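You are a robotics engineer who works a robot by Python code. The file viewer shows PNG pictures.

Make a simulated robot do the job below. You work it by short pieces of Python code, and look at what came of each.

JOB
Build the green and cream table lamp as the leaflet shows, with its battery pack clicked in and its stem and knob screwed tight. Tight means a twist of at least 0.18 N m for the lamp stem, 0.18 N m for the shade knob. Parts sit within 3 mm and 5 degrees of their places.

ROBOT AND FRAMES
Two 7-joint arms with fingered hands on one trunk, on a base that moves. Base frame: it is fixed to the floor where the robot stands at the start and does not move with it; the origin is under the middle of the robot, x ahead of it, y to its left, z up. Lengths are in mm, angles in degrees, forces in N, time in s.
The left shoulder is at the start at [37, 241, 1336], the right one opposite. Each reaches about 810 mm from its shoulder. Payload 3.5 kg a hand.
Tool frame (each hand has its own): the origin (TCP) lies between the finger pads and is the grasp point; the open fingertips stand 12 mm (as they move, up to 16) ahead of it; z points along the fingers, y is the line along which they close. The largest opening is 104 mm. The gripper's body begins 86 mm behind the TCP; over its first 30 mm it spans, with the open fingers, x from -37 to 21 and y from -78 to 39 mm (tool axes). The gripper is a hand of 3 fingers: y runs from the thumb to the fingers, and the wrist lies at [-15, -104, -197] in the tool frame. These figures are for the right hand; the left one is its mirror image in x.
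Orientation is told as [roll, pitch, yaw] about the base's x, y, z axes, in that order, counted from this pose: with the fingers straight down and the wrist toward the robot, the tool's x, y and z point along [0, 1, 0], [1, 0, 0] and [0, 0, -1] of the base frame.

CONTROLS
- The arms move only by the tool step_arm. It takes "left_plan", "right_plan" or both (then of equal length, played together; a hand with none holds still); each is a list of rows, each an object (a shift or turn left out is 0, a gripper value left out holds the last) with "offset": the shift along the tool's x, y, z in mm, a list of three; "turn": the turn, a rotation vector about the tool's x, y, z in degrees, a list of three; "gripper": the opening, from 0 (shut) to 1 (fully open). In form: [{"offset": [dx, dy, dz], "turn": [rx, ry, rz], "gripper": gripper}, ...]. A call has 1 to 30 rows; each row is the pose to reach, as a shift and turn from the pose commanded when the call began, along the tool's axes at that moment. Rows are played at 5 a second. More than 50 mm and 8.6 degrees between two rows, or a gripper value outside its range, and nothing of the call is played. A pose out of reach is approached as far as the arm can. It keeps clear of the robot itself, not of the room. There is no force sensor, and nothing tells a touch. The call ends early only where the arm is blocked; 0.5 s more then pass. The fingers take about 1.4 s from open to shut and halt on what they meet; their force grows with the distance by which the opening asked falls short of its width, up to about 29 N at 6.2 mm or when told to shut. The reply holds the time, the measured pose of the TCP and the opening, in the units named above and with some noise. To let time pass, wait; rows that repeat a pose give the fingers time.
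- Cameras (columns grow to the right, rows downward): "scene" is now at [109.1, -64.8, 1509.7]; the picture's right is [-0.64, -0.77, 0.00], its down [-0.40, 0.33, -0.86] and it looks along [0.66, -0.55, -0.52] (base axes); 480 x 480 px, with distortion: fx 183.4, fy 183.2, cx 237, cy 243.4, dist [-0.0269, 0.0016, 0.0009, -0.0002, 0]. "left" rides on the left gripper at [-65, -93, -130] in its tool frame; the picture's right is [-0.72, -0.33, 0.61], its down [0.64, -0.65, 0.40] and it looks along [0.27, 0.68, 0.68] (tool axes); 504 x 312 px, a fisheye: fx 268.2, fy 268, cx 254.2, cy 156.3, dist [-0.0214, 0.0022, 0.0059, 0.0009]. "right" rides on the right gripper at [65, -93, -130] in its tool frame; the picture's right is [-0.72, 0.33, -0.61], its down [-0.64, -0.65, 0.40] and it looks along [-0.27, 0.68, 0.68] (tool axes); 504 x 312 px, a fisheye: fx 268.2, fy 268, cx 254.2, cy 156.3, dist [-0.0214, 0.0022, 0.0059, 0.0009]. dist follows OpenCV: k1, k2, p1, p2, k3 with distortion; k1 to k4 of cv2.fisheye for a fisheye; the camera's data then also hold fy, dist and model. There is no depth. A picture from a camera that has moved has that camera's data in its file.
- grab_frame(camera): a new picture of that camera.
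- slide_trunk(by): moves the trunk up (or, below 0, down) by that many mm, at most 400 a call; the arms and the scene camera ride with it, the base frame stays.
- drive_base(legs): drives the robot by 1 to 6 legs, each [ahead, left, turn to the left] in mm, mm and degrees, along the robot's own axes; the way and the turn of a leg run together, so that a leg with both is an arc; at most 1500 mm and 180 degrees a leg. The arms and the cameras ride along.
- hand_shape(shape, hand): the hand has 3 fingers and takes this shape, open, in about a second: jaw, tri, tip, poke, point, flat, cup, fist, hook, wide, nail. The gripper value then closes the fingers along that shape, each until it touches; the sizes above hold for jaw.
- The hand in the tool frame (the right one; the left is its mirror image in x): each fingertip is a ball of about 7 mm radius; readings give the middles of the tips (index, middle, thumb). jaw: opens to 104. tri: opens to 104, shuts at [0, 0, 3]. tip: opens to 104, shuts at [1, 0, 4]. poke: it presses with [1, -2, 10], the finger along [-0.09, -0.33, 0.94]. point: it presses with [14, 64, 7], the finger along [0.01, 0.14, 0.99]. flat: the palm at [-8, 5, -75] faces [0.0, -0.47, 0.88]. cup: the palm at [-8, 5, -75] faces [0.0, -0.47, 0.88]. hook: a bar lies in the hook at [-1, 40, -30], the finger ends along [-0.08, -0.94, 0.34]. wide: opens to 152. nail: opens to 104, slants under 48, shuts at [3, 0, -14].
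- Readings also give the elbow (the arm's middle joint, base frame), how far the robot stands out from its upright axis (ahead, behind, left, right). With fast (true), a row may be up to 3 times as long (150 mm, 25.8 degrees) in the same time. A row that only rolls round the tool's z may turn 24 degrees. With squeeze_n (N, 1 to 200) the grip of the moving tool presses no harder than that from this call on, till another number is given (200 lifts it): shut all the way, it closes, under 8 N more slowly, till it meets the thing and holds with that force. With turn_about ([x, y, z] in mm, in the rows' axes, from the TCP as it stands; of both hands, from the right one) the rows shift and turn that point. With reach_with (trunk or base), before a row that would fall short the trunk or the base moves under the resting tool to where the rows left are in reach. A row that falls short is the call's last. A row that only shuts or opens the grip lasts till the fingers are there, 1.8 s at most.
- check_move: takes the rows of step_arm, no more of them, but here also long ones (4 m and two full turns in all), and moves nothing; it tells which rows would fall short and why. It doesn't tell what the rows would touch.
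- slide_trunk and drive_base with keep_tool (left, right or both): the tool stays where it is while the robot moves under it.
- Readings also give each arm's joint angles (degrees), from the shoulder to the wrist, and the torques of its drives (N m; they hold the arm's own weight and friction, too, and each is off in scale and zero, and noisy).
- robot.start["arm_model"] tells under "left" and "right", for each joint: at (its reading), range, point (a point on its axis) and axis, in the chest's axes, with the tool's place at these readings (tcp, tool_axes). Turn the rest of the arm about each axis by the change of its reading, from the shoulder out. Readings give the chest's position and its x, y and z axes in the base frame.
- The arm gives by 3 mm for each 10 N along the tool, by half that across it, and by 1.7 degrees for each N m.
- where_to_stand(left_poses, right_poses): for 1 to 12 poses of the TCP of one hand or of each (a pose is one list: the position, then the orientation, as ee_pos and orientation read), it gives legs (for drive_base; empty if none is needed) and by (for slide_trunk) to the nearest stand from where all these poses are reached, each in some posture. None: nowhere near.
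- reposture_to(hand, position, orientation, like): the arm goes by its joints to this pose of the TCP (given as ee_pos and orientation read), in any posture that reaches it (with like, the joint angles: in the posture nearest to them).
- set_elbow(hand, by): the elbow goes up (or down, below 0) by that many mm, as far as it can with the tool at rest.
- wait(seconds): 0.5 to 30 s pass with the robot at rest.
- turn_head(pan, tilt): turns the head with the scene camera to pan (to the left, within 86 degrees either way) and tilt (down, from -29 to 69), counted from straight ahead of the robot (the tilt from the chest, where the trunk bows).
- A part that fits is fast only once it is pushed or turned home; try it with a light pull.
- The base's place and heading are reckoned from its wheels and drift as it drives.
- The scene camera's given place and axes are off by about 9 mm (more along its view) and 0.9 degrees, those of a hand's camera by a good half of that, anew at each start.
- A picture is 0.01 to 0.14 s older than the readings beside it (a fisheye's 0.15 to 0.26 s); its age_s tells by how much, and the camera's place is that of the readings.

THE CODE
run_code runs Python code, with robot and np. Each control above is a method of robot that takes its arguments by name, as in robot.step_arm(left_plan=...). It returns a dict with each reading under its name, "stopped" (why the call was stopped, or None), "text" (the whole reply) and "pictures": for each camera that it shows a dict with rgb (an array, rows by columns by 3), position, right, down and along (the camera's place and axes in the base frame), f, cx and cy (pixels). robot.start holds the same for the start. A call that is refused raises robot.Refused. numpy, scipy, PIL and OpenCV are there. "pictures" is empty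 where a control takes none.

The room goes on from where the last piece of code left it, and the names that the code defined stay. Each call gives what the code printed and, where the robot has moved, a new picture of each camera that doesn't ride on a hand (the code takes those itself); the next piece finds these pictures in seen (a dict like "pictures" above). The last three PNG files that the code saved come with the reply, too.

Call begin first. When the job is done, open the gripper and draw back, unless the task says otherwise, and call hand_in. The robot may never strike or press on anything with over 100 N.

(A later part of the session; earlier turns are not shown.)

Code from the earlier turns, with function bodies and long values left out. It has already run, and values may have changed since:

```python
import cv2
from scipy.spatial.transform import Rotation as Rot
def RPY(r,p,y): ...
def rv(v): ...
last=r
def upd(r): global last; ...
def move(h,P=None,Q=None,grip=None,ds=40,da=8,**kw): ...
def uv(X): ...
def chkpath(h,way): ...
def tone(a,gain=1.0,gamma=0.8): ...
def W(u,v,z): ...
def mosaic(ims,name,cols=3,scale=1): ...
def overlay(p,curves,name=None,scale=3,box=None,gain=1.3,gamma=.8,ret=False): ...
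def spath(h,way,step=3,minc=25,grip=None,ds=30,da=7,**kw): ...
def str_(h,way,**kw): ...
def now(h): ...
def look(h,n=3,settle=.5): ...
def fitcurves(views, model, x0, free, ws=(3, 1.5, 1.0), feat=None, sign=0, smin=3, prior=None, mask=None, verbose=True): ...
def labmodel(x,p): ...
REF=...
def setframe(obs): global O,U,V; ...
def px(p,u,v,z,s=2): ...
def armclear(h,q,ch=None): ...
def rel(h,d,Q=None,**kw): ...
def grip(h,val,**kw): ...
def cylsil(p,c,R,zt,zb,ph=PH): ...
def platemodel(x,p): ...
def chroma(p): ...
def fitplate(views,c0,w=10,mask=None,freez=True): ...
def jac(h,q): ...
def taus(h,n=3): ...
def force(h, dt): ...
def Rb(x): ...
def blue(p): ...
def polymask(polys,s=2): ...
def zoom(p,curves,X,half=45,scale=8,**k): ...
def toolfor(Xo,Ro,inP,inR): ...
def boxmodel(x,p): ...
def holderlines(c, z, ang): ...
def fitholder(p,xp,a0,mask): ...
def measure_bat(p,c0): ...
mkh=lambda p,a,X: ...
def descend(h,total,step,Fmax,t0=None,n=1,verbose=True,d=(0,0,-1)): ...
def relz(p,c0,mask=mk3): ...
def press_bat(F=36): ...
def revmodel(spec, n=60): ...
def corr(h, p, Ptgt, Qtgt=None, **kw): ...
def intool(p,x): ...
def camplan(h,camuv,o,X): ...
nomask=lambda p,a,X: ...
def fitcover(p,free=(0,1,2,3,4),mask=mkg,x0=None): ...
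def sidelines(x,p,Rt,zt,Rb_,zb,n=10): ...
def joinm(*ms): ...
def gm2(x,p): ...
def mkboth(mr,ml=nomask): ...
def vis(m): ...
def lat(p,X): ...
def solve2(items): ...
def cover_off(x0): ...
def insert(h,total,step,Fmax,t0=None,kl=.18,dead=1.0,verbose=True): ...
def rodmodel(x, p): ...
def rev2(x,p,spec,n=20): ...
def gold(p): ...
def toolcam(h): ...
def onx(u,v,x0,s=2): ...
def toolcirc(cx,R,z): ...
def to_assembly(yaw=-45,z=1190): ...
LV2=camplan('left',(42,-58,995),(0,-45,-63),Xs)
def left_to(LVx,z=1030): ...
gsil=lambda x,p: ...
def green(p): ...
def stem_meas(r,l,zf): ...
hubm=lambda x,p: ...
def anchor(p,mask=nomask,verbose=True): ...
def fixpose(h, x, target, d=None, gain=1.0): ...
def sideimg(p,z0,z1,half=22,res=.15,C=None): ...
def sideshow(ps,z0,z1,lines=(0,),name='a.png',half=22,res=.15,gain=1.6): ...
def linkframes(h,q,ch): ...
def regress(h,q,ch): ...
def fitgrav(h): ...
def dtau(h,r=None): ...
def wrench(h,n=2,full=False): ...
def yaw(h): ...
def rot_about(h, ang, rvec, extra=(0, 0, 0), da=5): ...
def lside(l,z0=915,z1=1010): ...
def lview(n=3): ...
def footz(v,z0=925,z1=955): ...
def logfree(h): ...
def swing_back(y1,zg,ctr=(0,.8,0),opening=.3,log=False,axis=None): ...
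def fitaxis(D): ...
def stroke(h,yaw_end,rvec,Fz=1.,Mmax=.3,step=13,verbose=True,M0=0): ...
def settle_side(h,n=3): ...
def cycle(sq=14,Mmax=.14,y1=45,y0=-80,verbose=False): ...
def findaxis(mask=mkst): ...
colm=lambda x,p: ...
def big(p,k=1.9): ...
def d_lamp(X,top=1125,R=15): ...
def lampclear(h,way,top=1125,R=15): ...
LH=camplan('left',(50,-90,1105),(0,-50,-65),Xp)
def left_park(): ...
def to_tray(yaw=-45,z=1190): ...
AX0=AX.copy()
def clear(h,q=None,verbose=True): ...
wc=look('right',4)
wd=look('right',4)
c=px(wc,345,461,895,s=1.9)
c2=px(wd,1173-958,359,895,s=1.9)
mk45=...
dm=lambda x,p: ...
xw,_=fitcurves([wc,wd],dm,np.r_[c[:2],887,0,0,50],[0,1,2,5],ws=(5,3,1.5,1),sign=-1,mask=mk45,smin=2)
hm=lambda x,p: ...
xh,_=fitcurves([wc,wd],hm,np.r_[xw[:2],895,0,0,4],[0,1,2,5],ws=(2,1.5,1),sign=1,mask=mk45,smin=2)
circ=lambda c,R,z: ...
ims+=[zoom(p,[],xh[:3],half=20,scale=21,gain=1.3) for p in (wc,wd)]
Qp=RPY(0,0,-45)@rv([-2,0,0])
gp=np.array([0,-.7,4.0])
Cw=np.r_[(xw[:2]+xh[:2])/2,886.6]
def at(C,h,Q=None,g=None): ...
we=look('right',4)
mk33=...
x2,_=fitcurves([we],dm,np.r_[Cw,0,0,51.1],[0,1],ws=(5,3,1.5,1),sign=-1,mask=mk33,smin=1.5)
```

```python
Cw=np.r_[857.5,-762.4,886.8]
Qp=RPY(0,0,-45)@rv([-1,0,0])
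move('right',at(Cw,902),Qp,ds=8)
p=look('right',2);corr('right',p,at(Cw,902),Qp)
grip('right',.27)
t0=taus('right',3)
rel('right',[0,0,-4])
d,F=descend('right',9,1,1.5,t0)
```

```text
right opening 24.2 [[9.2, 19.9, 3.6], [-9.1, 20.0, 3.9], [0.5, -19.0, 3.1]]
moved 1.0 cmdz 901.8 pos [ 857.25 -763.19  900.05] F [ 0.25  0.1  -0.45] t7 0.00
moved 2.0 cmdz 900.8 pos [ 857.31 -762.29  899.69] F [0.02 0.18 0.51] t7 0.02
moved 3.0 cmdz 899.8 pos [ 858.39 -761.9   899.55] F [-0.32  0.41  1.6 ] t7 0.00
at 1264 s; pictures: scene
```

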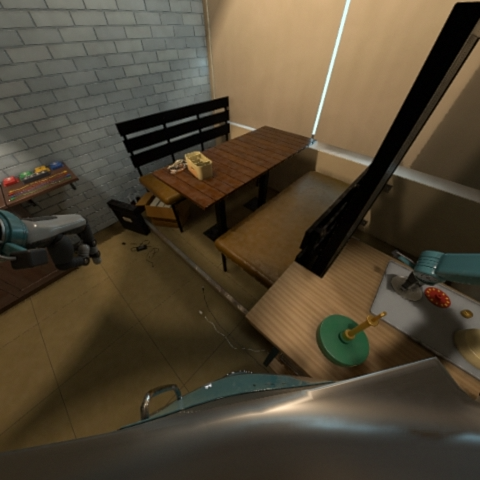

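```python
grip('right',0,squeeze_n=4)
print(force('right',taus('right',2)-t0))
grip('right',0,squeeze_n=7)
print(force('right',taus('right',2)-t0))
pg=look('right',4)
def intool(p,x):
    P,Q=p['pose'];Rr=Rot.from_euler('xy',x[3:5],degrees=True).as_matrix();return (Q.T@(x[:3]-P)).round(2),(Q.T@Rr[:,2]).round(3)
mk20=polymask([[(440,440),(500,430),(560,430),(600,370),(700,300),(1008,300),(1008,624),(640,624),(560,570),(480,530),(440,500)],[(470,340),(560,240),(700,160),(1008,200),(1008,330),(700,330),(600,390),(540,425),(475,395)]])
xa,_=fitcurves([pg],dm,np.r_[Cw,0,0,51.1],[0,1,2,3,4],ws=(3,1.5,1),sign=-1,mask=mk20,smin=1.5);print(intool(pg,xa))
rel('right',[0,0,4],ds=2);rel('right',[0,0,10],ds=4)
ph=look('right',4);print(ph['tips'],last['right_opening'])
xb,_=fitcurves([ph],dm,np.r_[xa[:2],xa[2]+ph['pose'][0][2]-pg['pose'][0][2],0,0,51.1],[0,1,2,3,4],ws=(4,3,1.5,1),sign=-1,mask=mk20,smin=1.5);print(intool(ph,xb))
print(force('right',taus('right',3)-t0))
mosaic([overlay(p,[dm(x,p)[0]],scale=5,box=(150,110,330,290),gain=2,ret=True) for p,x in((pg,xa),(ph,xb))],'a.png',2)
```

```text
right opening 11.4 [[8.3, 14.7, 3.9], [-9.0, 13.4, 4.2], [-0.1, -14.9, 2.7]]
[ 0.72 -0.38  2.1 ]
right opening 9.7 [[8.9, 13.0, 3.8], [-9.2, 11.1, 4.0], [0.3, -13.8, 2.8]]
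[0.08 0.11 2.4 ]
fit [858.86, -762.28, 887.02, -0.28, -0.02, 51.1] sd [0.05, 0.1, 0.17, 0.28, 0.21] n 43 med 0.09 inl 0.98
(array([ 0.19,  0.55, 12.95]), array([ 0.  ,  0.01, -1.  ]))
[[  8.9  13.    3.8]
 [ -9.2  11.1   4. ]
 [  0.3 -13.8   2.8]] 10.1
fit [858.08, -762.05, 900.14, -2.49, -1.14, 51.1] sd [0.07, 0.11, 0.18, 0.33, 0.25] n 44 med 0.12 inl 0.93
(array([ 0.75,  0.22, 13.27]), array([ 0.01, -0.03, -1.  ]))
[-0.05 -0.1  -0.05]
at 1272 s; pictures: scene, a.png
```

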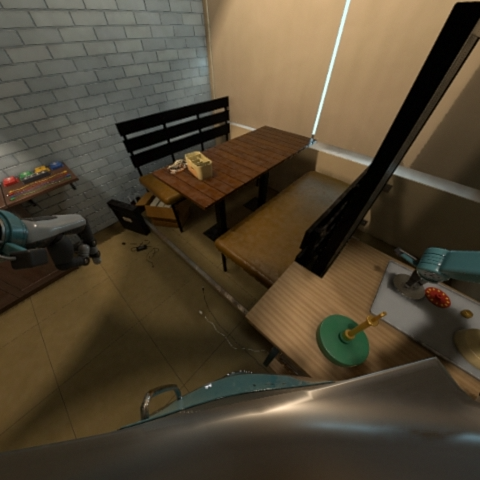

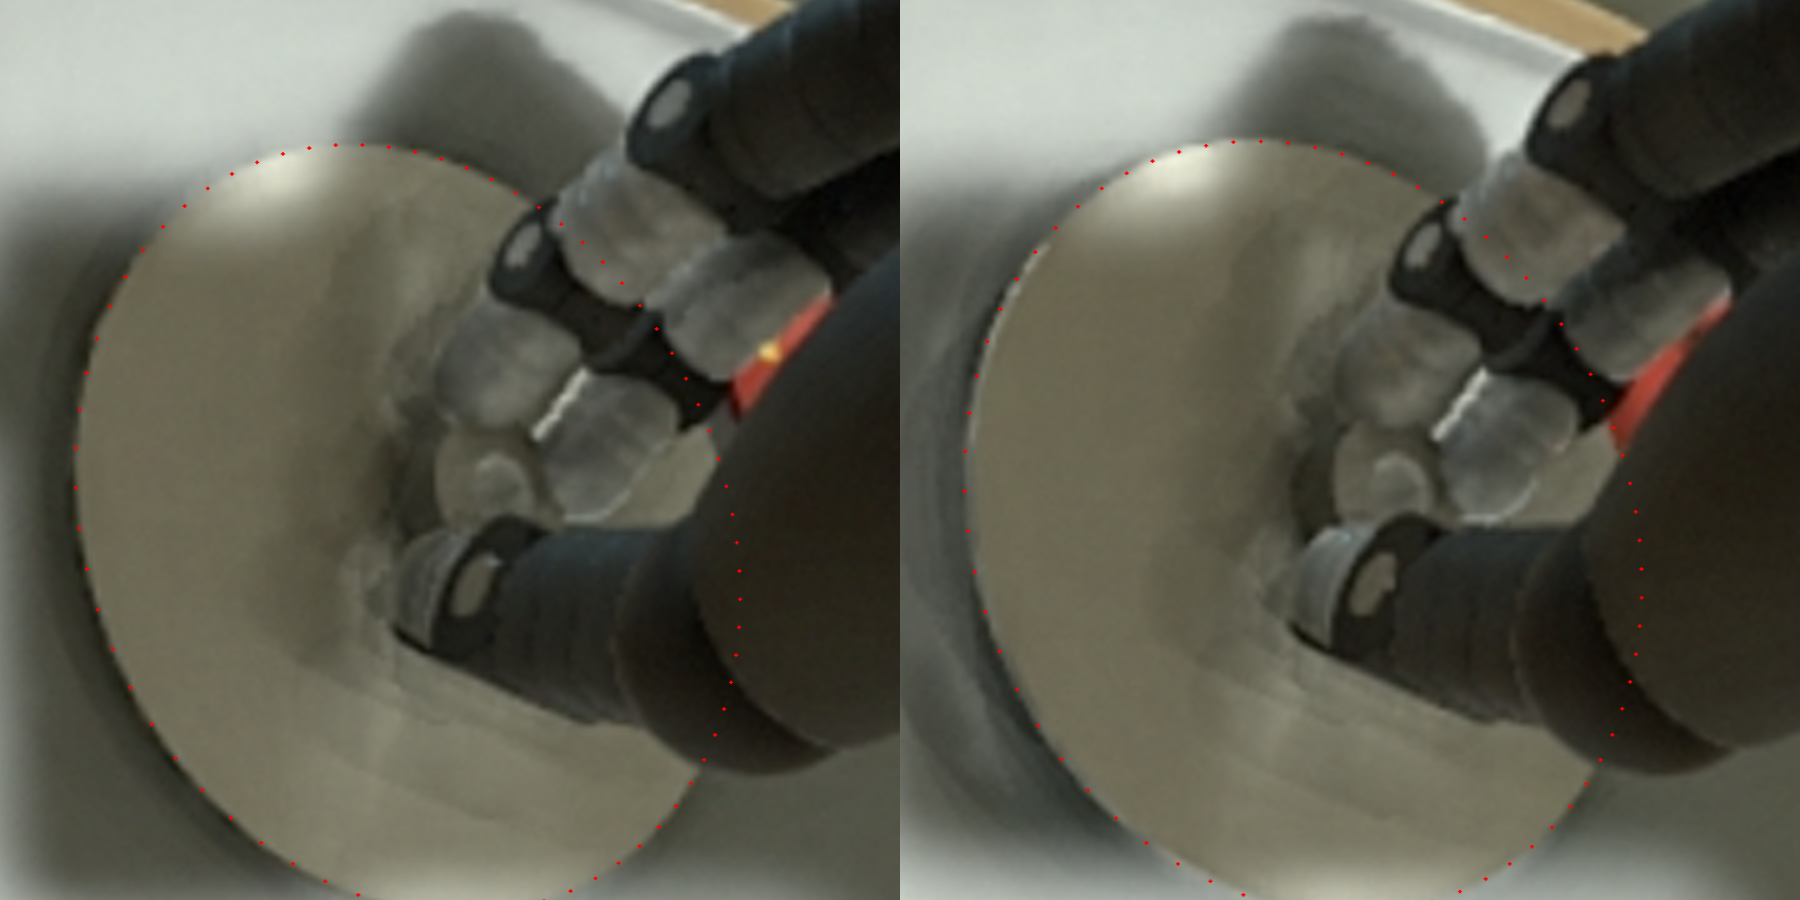

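```python
def heldfit(p,g,ax,model=dm,par=(51.1,),mask=mk20,sign=-1,ws=(3,1.5,1),free=(0,1,2,3,4),verbose=False,**k):
    P,Q=p['pose'];a=Q@ax;x0=np.r_[P+Q@g,np.degrees(-np.arcsin(a[1])),np.degrees(np.arctan2(a[0],a[2])),par]
    x,_=fitcurves([p],model,x0,list(free),ws=ws,sign=sign,mask=mask,smin=1.5,verbose=verbose,**k);return x
gw,aw=intool(ph,xb)
for i in range(3):
    upd(robot.wait(seconds=8))
    p=look('right',4);x=heldfit(p,gw,aw);print(intool(p,x),x[3:5].round(1),last['right_opening'],p['tips'].round(1).tolist())
```

```text
(array([ 0.75,  0.43, 13.34]), array([-0.02, -0.01, -1.  ])) [-0.2 -1.8] 9.8 [[8.9, 13.0, 3.8], [-8.7, 11.1, 4.6], [0.3, -13.8, 2.8]]
(array([ 0.58, -0.11, 13.33]), array([-0.03, -0.01, -1.  ])) [-0.1 -1.9] 10.8 [[8.9, 13.0, 3.8], [-8.7, 11.1, 4.6], [0.3, -13.8, 2.8]]
(array([ 0.63, -0.21, 13.25]), array([-0.01, -0.02, -1.  ])) [-1.1 -1.5] 10.9 [[8.9, 13.0, 3.8], [-9.7, 11.1, 3.6], [0.3, -13.8, 2.8]]
at 1297 s; pictures: scene
```

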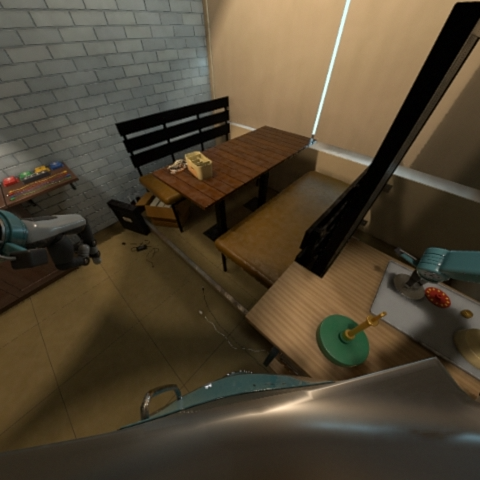

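```python
rel('right',[0,0,50],ds=12)
p=look('right',3);x=heldfit(p,gw,aw,sign=0);print(intool(p,x))
str_('right',[((470,-420,1100),(0,0,-45))],ds=18,da=5)
to_assembly(-45,1190)
p=look('right',4);x=heldfit(p,gw,aw,sign=0);print(intool(p,x),last['right_opening'])
overlay(p,[dm(x,p)[0],np.array([np.r_[AX0,937],np.r_[AX0,1125]])],'a.png',scale=3,gain=1.3)
```

```text
(array([ 0.68, -0.1 , 13.27]), array([-0.  , -0.01, -1.  ]))
right clear leaf arm/hand 159 236  partition arm/hand 186 159 lamp arm 230 tcp [ 472.29 -418.72 1097.42] elbow [ 184.59 -560.62 1383.64] shoulder [ -29.05 -346.02 1374.23]
right clear leaf arm/hand 188 154  partition arm/hand 266 239 lamp arm 244 tcp [ 400.71 -499.09 1190.  ] elbow [  82.41 -626.74 1404.49] shoulder [ -30.69 -346.82 1379.01]
base at [-239.85 -221.41] 7.5
right clear leaf arm/hand 162 153  partition arm/hand 269 242 lamp arm 285 tcp [ 399.52 -502.68 1188.84] elbow [  95.82 -645.71 1363.72] shoulder [-122.94 -436.27 1372.27]
right clear leaf arm/hand 161 117  partition arm/hand 213 171 lamp arm 217 tcp [ 299.68 -421.04 1188.87] elbow [ 101.93 -638.56 1358.6 ] shoulder [-123.15 -436.22 1372.3 ]
base at [-240.07 -225.68] -29.1
right clear leaf arm/hand 176 106  partition arm/hand 222 181 lamp arm 219 tcp [ 295.15 -431.93 1188.19] elbow [   3.4  -586.9  1361.53] shoulder [-273.58 -464.5  1371.37]
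left clear leaf arm/hand 484 367  partition arm/hand 167 47 lamp arm 304 tcp [ 179.28  -92.29 1218.09] elbow [  51.14  227.7  1335.77] shoulder [-143.93   -1.32 1371.32]
right pos [ 663.1 -758.5 1187.4] rpy [  0.   -0.1 -46.5] open 10.9 q [ 89.4  13.6 -83.7  80.9  49.9 -90.7  82.3] elbow [343.5, -840.3, 1365.2] t 1317.0
(array([ 0.64,  0.05, 13.45]), array([-0.01, -0.03, -1.  ])) 10.9
at 1318 s; pictures: scene, a.png
```

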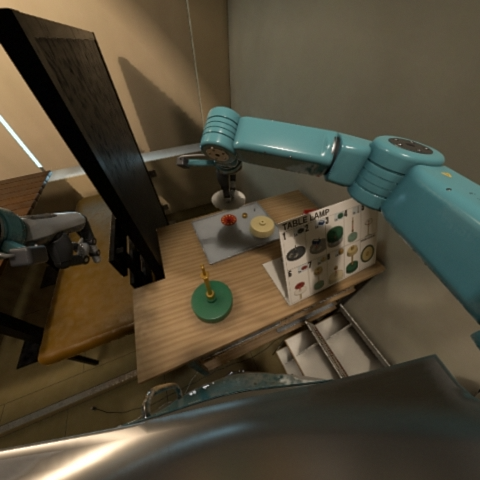

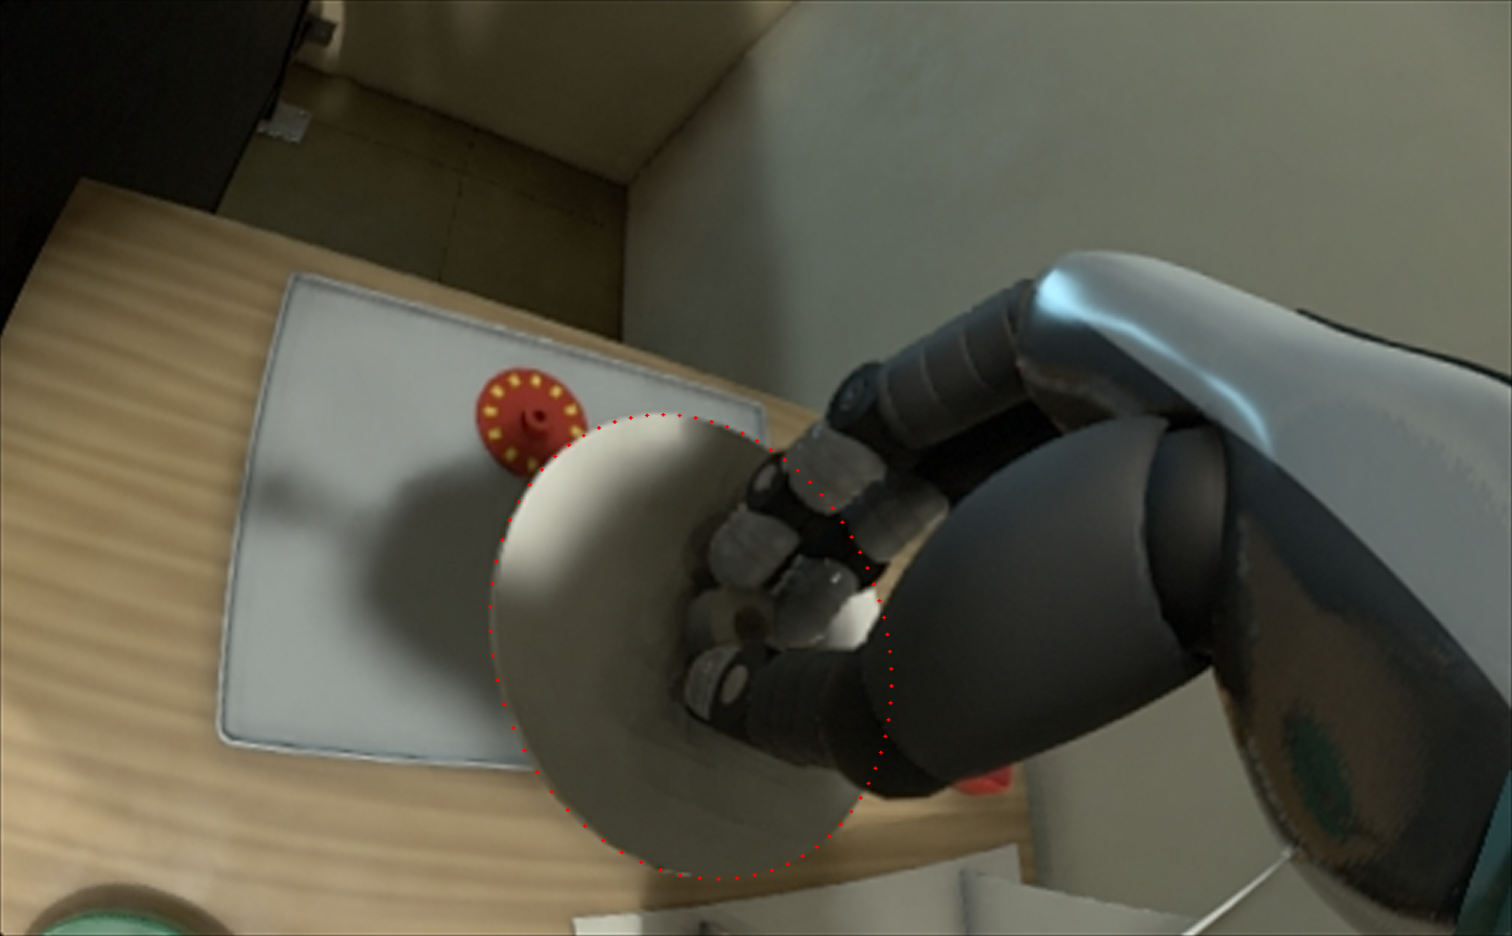

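```python
red=px(p,539,416,893.5,s=3);print(uv(red))
AX=AX0.copy()
for y in (-20,0,10,20,30):
    w=[(np.r_[AX,1175],RPY(0,0,y)),(np.r_[AX,1140],RPY(0,0,y)),(np.r_[AX,1088],RPY(0,0,y))];print(y,chkpath('right',w)[:140])
```

```text
[ 510.81 -510.56  893.5 ]
-20 every row is in reach
0 every row is in reach
10 every row is in reach
20 every row is in reach
30 every row is in reach
at 1318 s; pictures: scene
```

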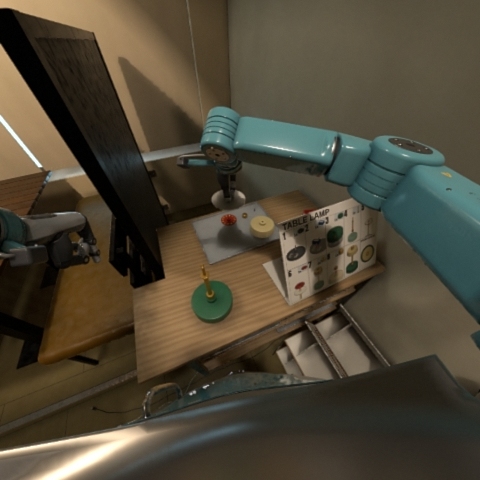

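```python
REF['lamp']=(143.2,-272.2,937)
setframe({'red':red,'lamp':np.r_[AX0,0]})
spath('right',[(np.r_[AX,1175],RPY(0,0,15)@rv([0,0,0]))],ds=18,da=5,minc=10)
p=look('right',4);x=heldfit(p,gw,aw,sign=0);print(intool(p,x))
mosaic([big(p,2)],'a.png',1)
sideshow([p],900,1130,lines=(0,6.9),name='b.png',half=80,res=.25)
```

```text
frame [ 479.54 -280.2 ] -15.08 res [[-0.0, 0.0], [0.0, -0.0]] robot [-237.92 -222.57]
right clear leaf arm/hand 196 192  partition arm/hand 266 127 lamp arm 200 tcp [ 145.82 -271.42 1177.7 ] elbow [   0.18 -608.24 1346.44] shoulder [-263.94 -462.08 1372.34]
(array([ 0.3 ,  0.07, 12.91]), array([-0.  ,  0.04, -1.  ]))
image right = [-0.36 -0.93]
at 1324 s; pictures: scene, a.png, b.png
```

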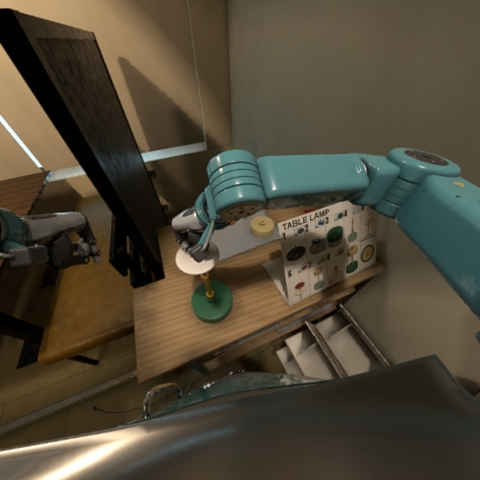

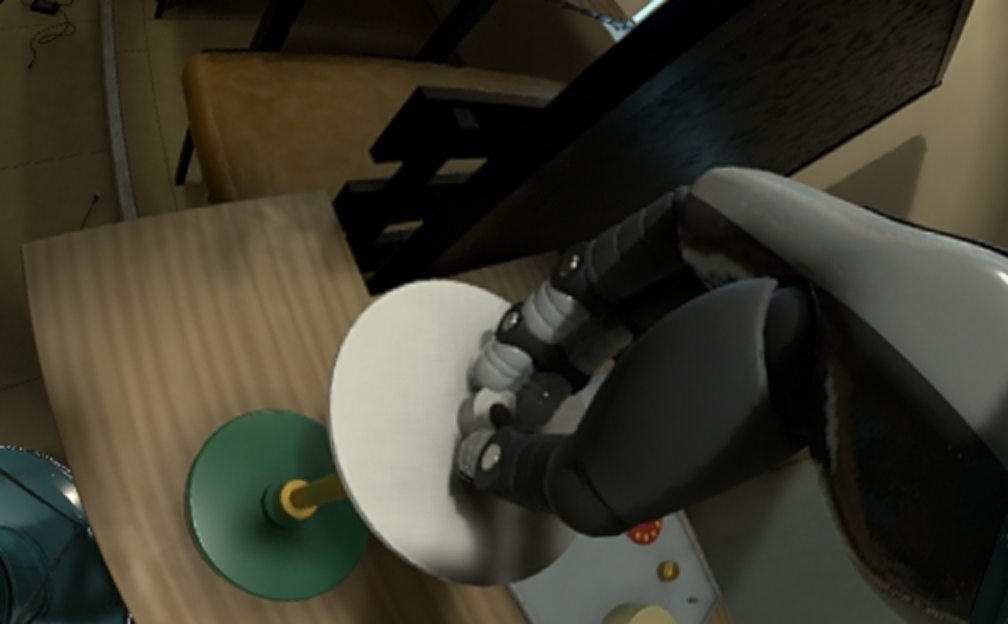

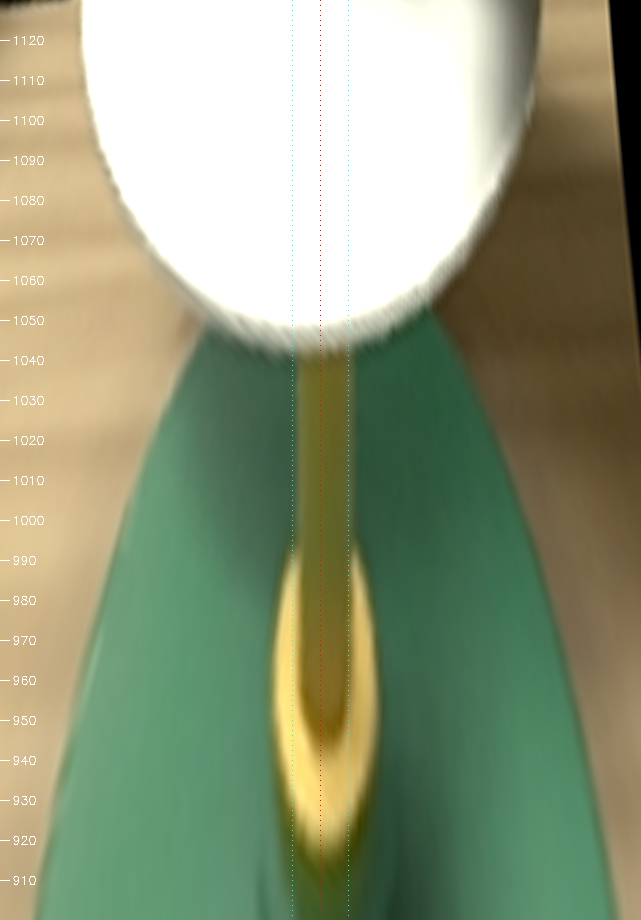

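```python
def left_unpark():
    spath('left',[(W(200,-135,1030),RPY(0,0,-40)),LV2,LH],minc=10)
left_unpark()
l=look('left',4)
sideshow([l],1060,1180,lines=(0,3.8,51.1),name='b.png',half=60,res=.15)
```

```text
left clear leaf arm/hand 456 273  partition arm/hand 181 76 lamp arm 211 tcp [ 203.7  -171.66 1091.92] elbow [ -67.33  238.79 1197.8 ] shoulder [-147.87    3.91 1371.34]
image right = [-0.98 -0.2 ]
at 1338 s; pictures: scene, b.png
```

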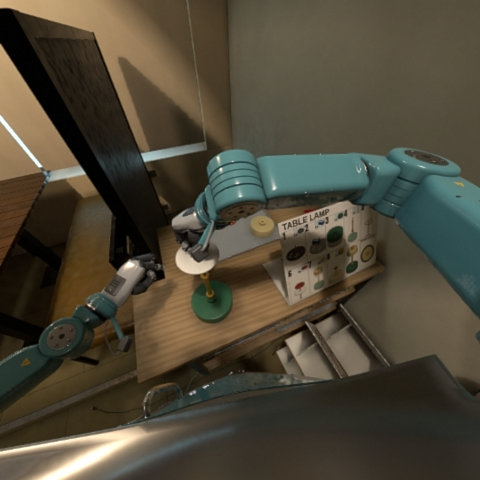

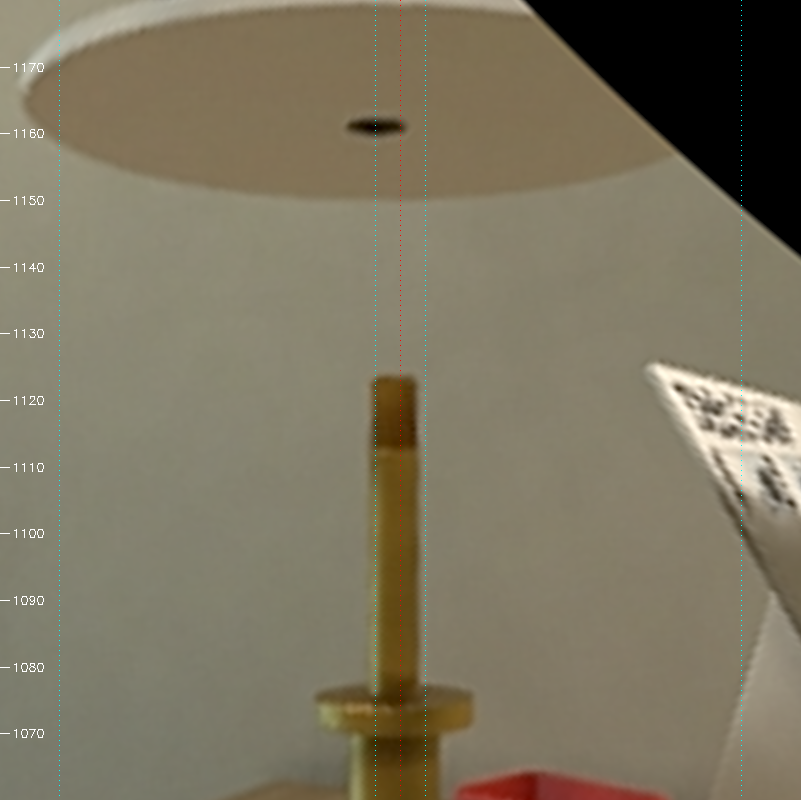

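```python
d=solve2([(np.array([-.98,-.2]),2.7),(np.array([-.36,-.93]),3.6)]);print(d)
rel('right',np.r_[d,0],ds=5);rel('right',[0,0,-31],ds=10)
l=look('left',4);r=look('right',4)
x=heldfit(r,gw,aw,sign=0,verbose=True)
sideshow([l],1100,1145,lines=(0,3.3),name='a.png',half=25,res=.06)
shm=lambda x,p:sidelines(x,p,6.9,1000-x[2],6.9,965-x[2],12)
xs,_=fitcurves([r],shm,np.r_[AX,980,0,0],[0,1],ws=(2,1.5,1),smin=1.5,prior=lambda x:np.array([(x[:2]-AX)@(AX-r['position'][:2])/100.]))
n=-lat(r,AX);print('right view: stem',(xs[:2]-AX)@n,'disc',(x[:2]-AX)@n,n)
sideshow([r],920,1040,lines=(0,6.9),name='b.png',half=30,res=.15)
```

```text
lateral offsets [2.7 3.6] dirs [[-0.98, -0.2], [-0.36, -0.93]]
[-2.13 -3.05]
fit [546.18, -584.05, 1131.83, 1.1, 1.23, 51.1] sd [0.09, 0.05, 0.15, 0.26, 0.21] n 45 med 0.11 inl 0.96
image right = [-0.98 -0.2 ]
fit [546.37, -582.15, 980.0, 0.0, 0.0] sd [0.22, 0.11] n 25 med 0.16 inl 0.88
right view: stem 1.9533001345294665 disc 3.813558165590832 [-0.32 -0.95]
image right = [-0.32 -0.95]
at 1341 s; pictures: scene, a.png, b.png
```

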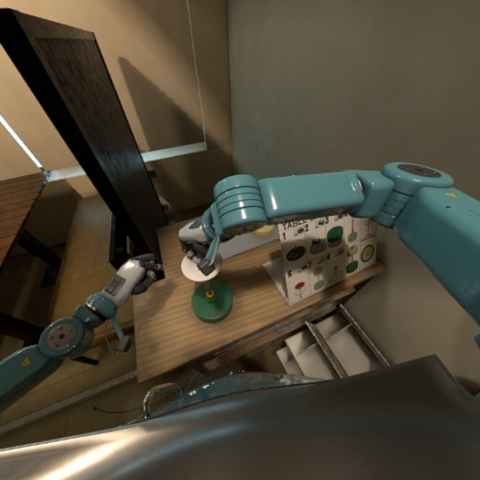

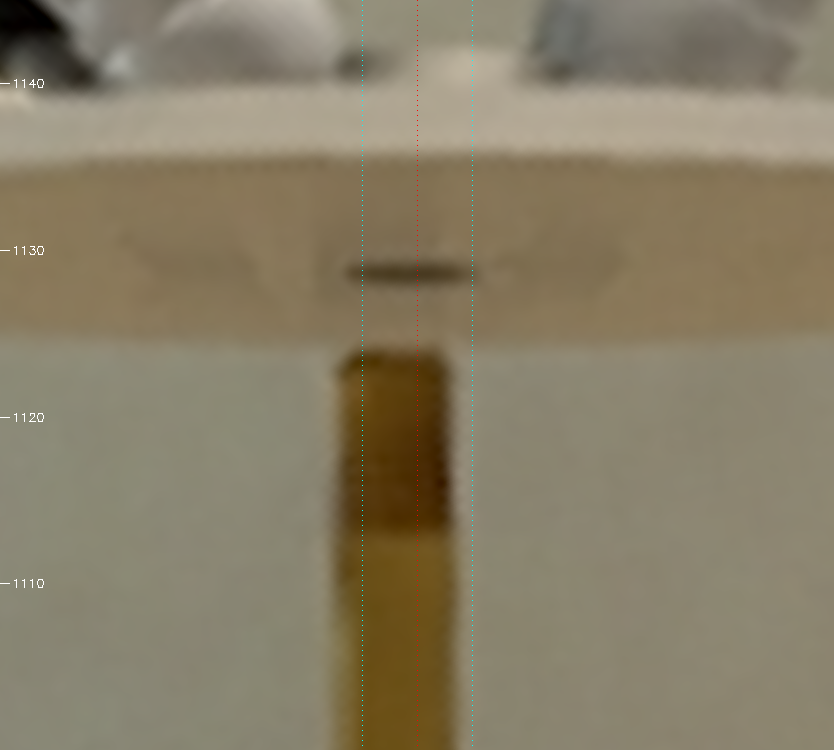

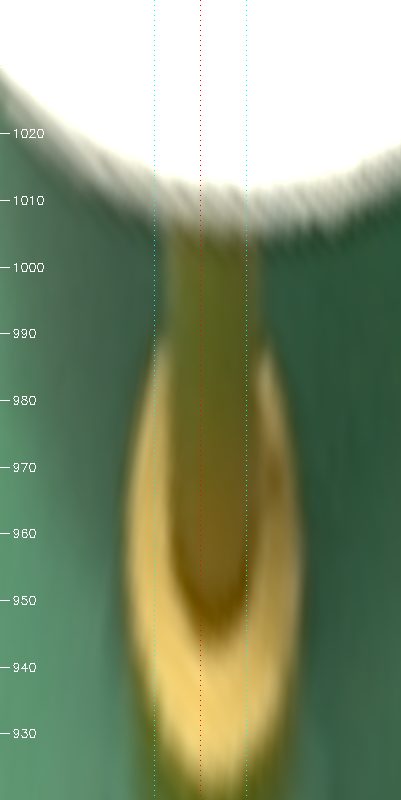

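```python
def holepin(l,zh,zp,half=9):
    # lateral places (image right, mm) of the dark hole and of the pin in the left view
    im,s,z=sideimg(l,zh-2.5,zh+2.5,half,.1);g=im.sum(2);g=np.clip(np.median(g)-g-.25*(np.median(g)-g.min()),0,None);h=(g.sum(0)@s)/g.sum();hz=(g.sum(1)@z)/g.sum()
    im,s,z=sideimg(l,zp-2,zp+2,half,.1);b=im[...,2].mean(0);bg=np.interp(s,[s[0],s[-1]],[b[:15].mean(),b[-15:].mean()]);g=np.clip((bg-b)/(bg-b).max(),0,.6)
    return h,hz,(g@s)/g.sum()
print(holepin(l,1128.6,1118))
d=solve2([(np.array([-.98,-.2]),-1.1),(n,-1.6)]);print(d)
rel('right',np.r_[d,-2],ds=5)
l=look('left',4);r=look('right',4)
x=heldfit(r,gw,aw,sign=0,verbose=True)
xs,_=fitcurves([r],shm,np.r_[AX,980,0,0],[0,1],ws=(2,1.5,1),smin=1.5,prior=lambda x:np.array([(x[:2]-AX)@(AX-r['position'][:2])/100.]))
n=-lat(r,AX);print('right view: stem',(xs[:2]-AX)@n,'disc',(x[:2]-AX)@n,n)
print(holepin(l,1126.6,1118))
sideshow([l],1100,1145,lines=(0,3.3),name='a.png',half=25,res=.06)
```

```text
(np.float64(-0.5769925482471682), np.float64(1128.5900365424377), np.float64(-1.3871595328791217))
lateral offsets [-1.1 -1.6] dirs [[-0.98, -0.2], [-0.32, -0.95]]
[0.84 1.41]
fit [547.53, -582.33, 1131.09, 1.02, 1.13, 51.1] sd [0.09, 0.05, 0.14, 0.25, 0.2] n 45 med 0.09 inl 0.98
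fit [546.49, -581.81, 980.0, 0.0, 0.0] sd [0.22, 0.11] n 24 med 0.1 inl 0.88
right view: stem 1.5994236966843307 disc 1.7328732328538488 [-0.34 -0.94]
(np.float64(-1.5954821075993615), np.float64(1127.9171746519783), np.float64(-1.3889087979759247))
image right = [-0.98 -0.2 ]
at 1342 s; pictures: scene, a.png
```

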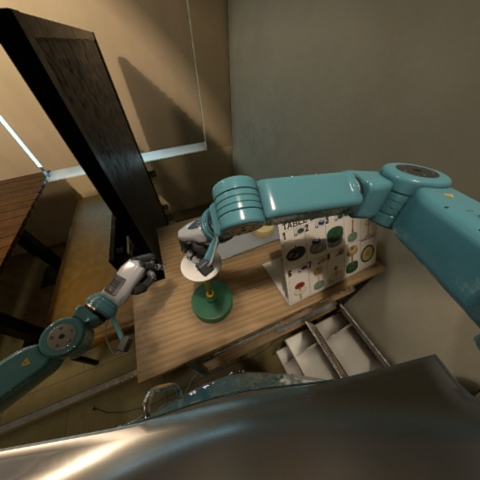

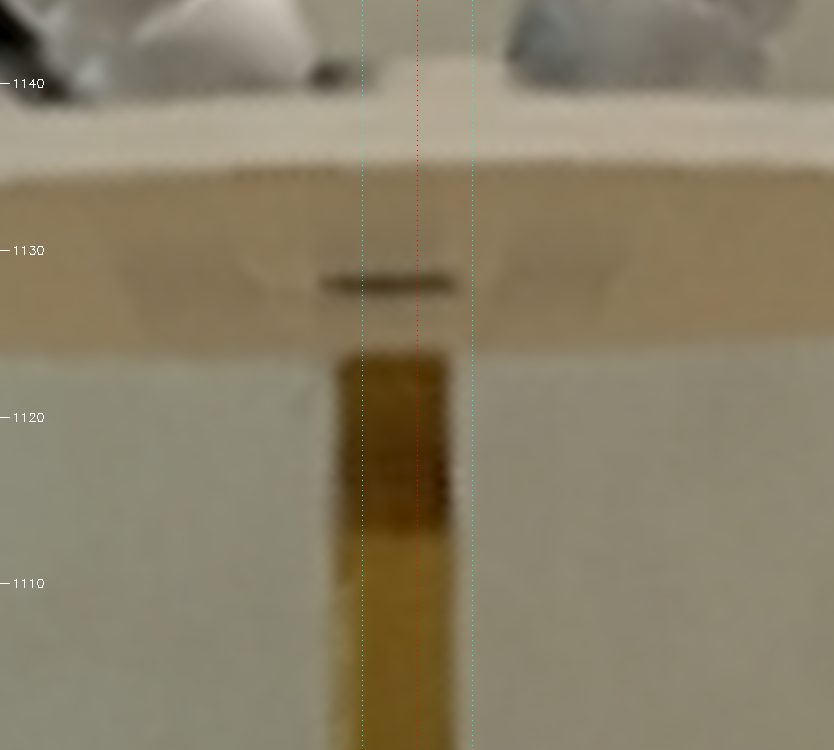

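```python
t0=taus('right',3)
rel('right',[0,0,-2.5])
d,F=insert('right',12,1.2,1.5,t0)
l=look('left',3);r=look('right',3)
sideshow([l],1095,1145,lines=(0,3.3),name='a.png',half=35,res=.08)
mosaic([overlay(r,[],scale=5,box=(150,110,330,290),gain=1.3,ret=True)],'b.png',1)
```

```text
moved 1.2 cmd [ 545.7  -581.94 1138.3 ] pos [ 547.16 -582.18 1139.32] F [ 0.37  0.34 -0.34] t7 0.01
moved 2.4 cmd [ 545.7  -581.94 1137.1 ] pos [ 547.31 -581.87 1138.17] F [ 0.13  0.01 -0.12] t7 0.01
moved 3.6 cmd [ 545.7  -581.94 1135.9 ] pos [ 547.51 -582.21 1136.59] F [ 0.24 -0.07 -0.1 ] t7 0.01
moved 4.8 cmd [ 545.7  -581.94 1134.7 ] pos [ 546.67 -581.83 1135.55] F [ 0.33  0.15 -0.35] t7 0.02
moved 6.0 cmd [ 545.7  -581.94 1133.5 ] pos [ 547.52 -582.18 1134.32] F [ 0.23  0.1  -0.16] t7 0.02
moved 7.2 cmd [ 545.7  -581.94 1132.3 ] pos [ 547.02 -582.44 1133.03] F [ 0.2   0.09 -0.19] t7 0.01
moved 8.4 cmd [ 545.7  -581.94 1131.1 ] pos [ 546.74 -582.2  1131.8 ] F [ 0.31  0.19 -0.26] t7 -0.01
moved 9.6 cmd [ 545.7  -581.94 1129.9 ] pos [ 547.35 -582.64 1130.5 ] F [ 0.39  0.06 -0.52] t7 0.02
moved 10.8 cmd [ 545.7  -581.94 1128.7 ] pos [ 547.29 -582.1  1130.5 ] F [ 0.19  0.02 -0.12] t7 0.01
moved 12.0 cmd [ 545.7  -581.94 1127.5 ] pos [ 547.08 -582.52 1129.13] F [ 0.35  0.1  -0.28] t7 0.01
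image right = [-0.98 -0.2 ]
at 1355 s; pictures: scene, a.png, b.png
```

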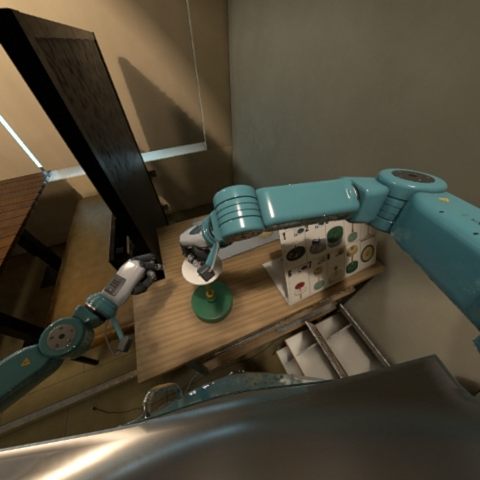

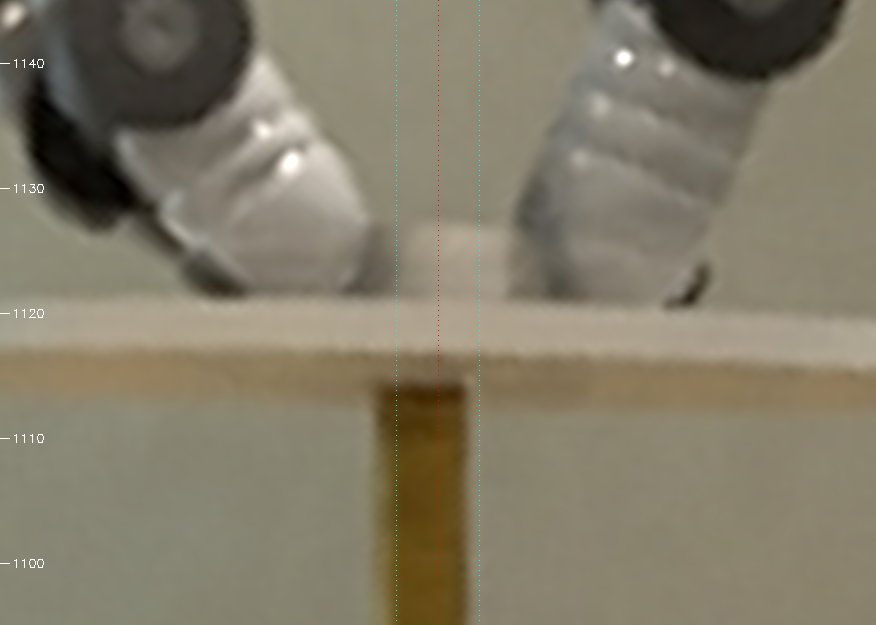

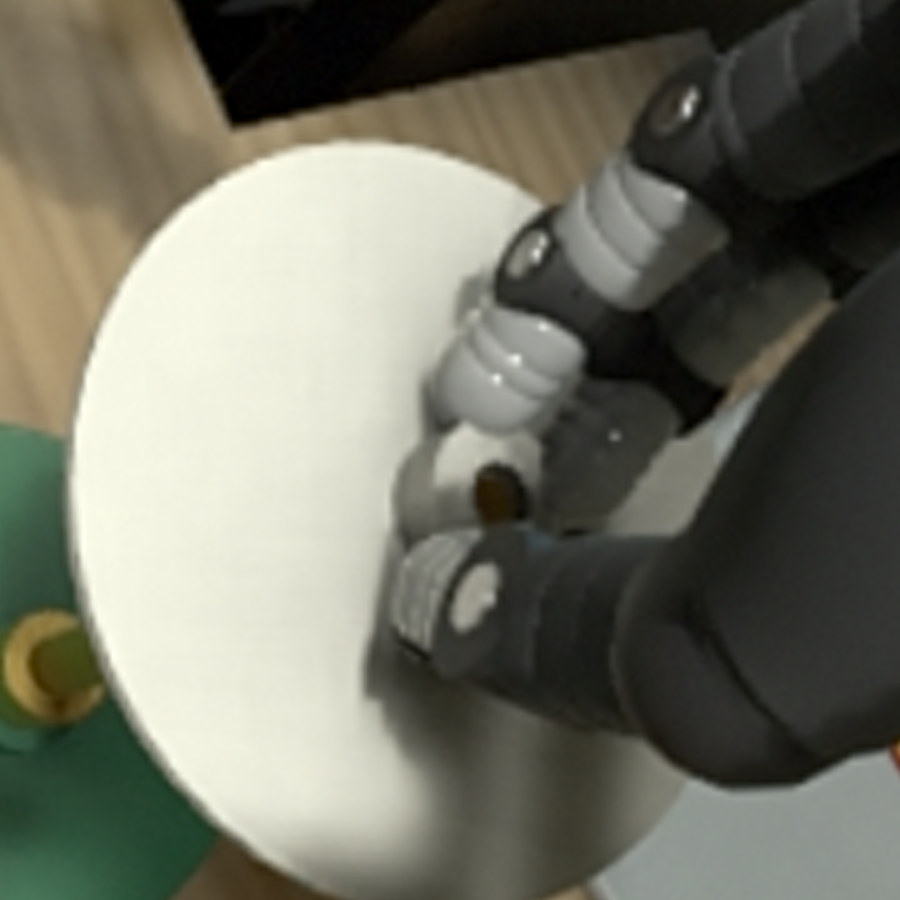

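```python
d,F=insert('right',35,2.5,2.0,t0,dead=.9)
if F[2]<2: d,F=insert('right',8,1,1.8,t0,dead=.9)
l=look('left',3);r=look('right',3)
sideshow([l],1055,1130,lines=(0,3.3),name='a.png',half=60,res=.12)
```

```text
moved 2.5 cmd [ 545.7  -581.94 1125.  ] pos [ 546.76 -582.67 1126.61] F [ 0.35 -0.17 -0.45] t7 -0.00
moved 5.0 cmd [ 545.7  -581.94 1122.5 ] pos [ 547.   -582.6  1124.59] F [ 0.33  0.03 -0.27] t7 0.02
moved 7.5 cmd [ 545.7  -581.94 1120.  ] pos [ 547.18 -582.85 1121.29] F [ 0.36 -0.05 -0.13] t7 0.01
moved 10.0 cmd [ 545.7  -581.94 1117.5 ] pos [ 547.11 -583.21 1118.84] F [ 0.35 -0.12 -0.2 ] t7 0.02
moved 12.5 cmd [ 545.7  -581.94 1115.  ] pos [ 547.15 -582.7  1116.4 ] F [ 0.29 -0.06 -0.41] t7 0.01
moved 15.0 cmd [ 545.7  -581.94 1112.5 ] pos [ 546.26 -581.88 1114.34] F [ 0.17 -0.27 -0.41] t7 0.02
moved 17.5 cmd [ 545.7  -581.94 1110.  ] pos [ 546.51 -582.11 1111.55] F [ 0.39 -0.21 -0.44] t7 0.02
moved 20.0 cmd [ 545.7  -581.94 1107.5 ] pos [ 545.9  -582.29 1108.79] F [ 0.23 -0.21 -0.09] t7 0.01
moved 22.5 cmd [ 545.7  -581.94 1105.  ] pos [ 546.74 -582.04 1107.09] F [ 0.65 -0.07 -0.61] t7 0.01
moved 25.0 cmd [ 545.7  -581.94 1102.5 ] pos [ 545.92 -582.1  1103.48] F [-0.16 -0.49  0.09] t7 0.04
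moved 27.5 cmd [ 545.7  -581.94 1100.  ] pos [ 546.35 -581.52 1101.29] F [ 0.02 -0.46 -0.19] t7 0.04
moved 30.0 cmd [ 545.7  -581.94 1097.5 ] pos [ 546.13 -582.66 1099.71] F [ 0.43 -0.22 -0.58] t7 0.02
moved 32.5 cmd [ 545.7  -581.94 1095.  ] pos [ 545.69 -581.22 1096.5 ] F [ 0.32 -0.72 -0.2 ] t7 0.05
moved 35.0 cmd [ 545.7  -581.94 1092.5 ] pos [ 546.51 -581.85 1094.16] F [-0.24 -0.16 -0.49] t7 0.02
moved 1.0 cmd [ 545.7  -581.94 1091.5 ] pos [ 546.04 -582.08 1092.87] F [ 0.33 -0.29  0.58] t7 0.02
moved 2.0 cmd [ 545.7  -581.94 1090.5 ] pos [ 545.74 -581.4  1091.85] F [1.05 0.02 1.3 ] t7 -0.01
moved 3.0 cmd [ 545.89 -581.93 1089.5 ] pos [ 545.95 -581.49 1091.86] F [ 0.88 -0.31  2.39] t7 -0.00
image right = [-0.98 -0.2 ]
at 1373 s; pictures: scene, a.png
```

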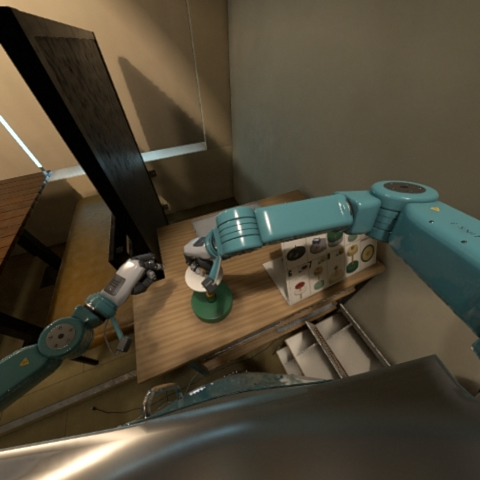

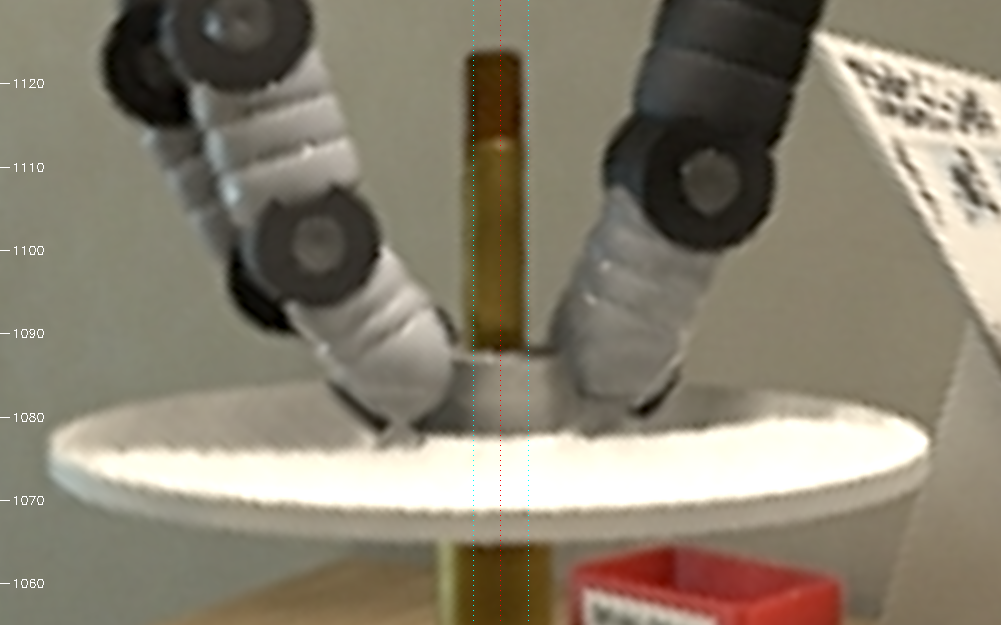

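```python
rel('right',[0,0,.8])
grip('right',.36)
rel('right',[0,0,80],ds=15)
LR=52
l=look('left',4);r=look('right',3)
sideshow([l],1055,1130,lines=(0,3.3),name='a.png',half=60,res=.12)
mosaic([big(r),big(l)],'b.png',2)
lw=l
```

```text
right opening 36.3 [[8.8, 25.6, 3.7], [-8.8, 25.9, 4.0], [-0.1, -25.6, 3.4]]
image right = [-0.98 -0.2 ]
at 1378 s; pictures: scene, a.png, b.png
```

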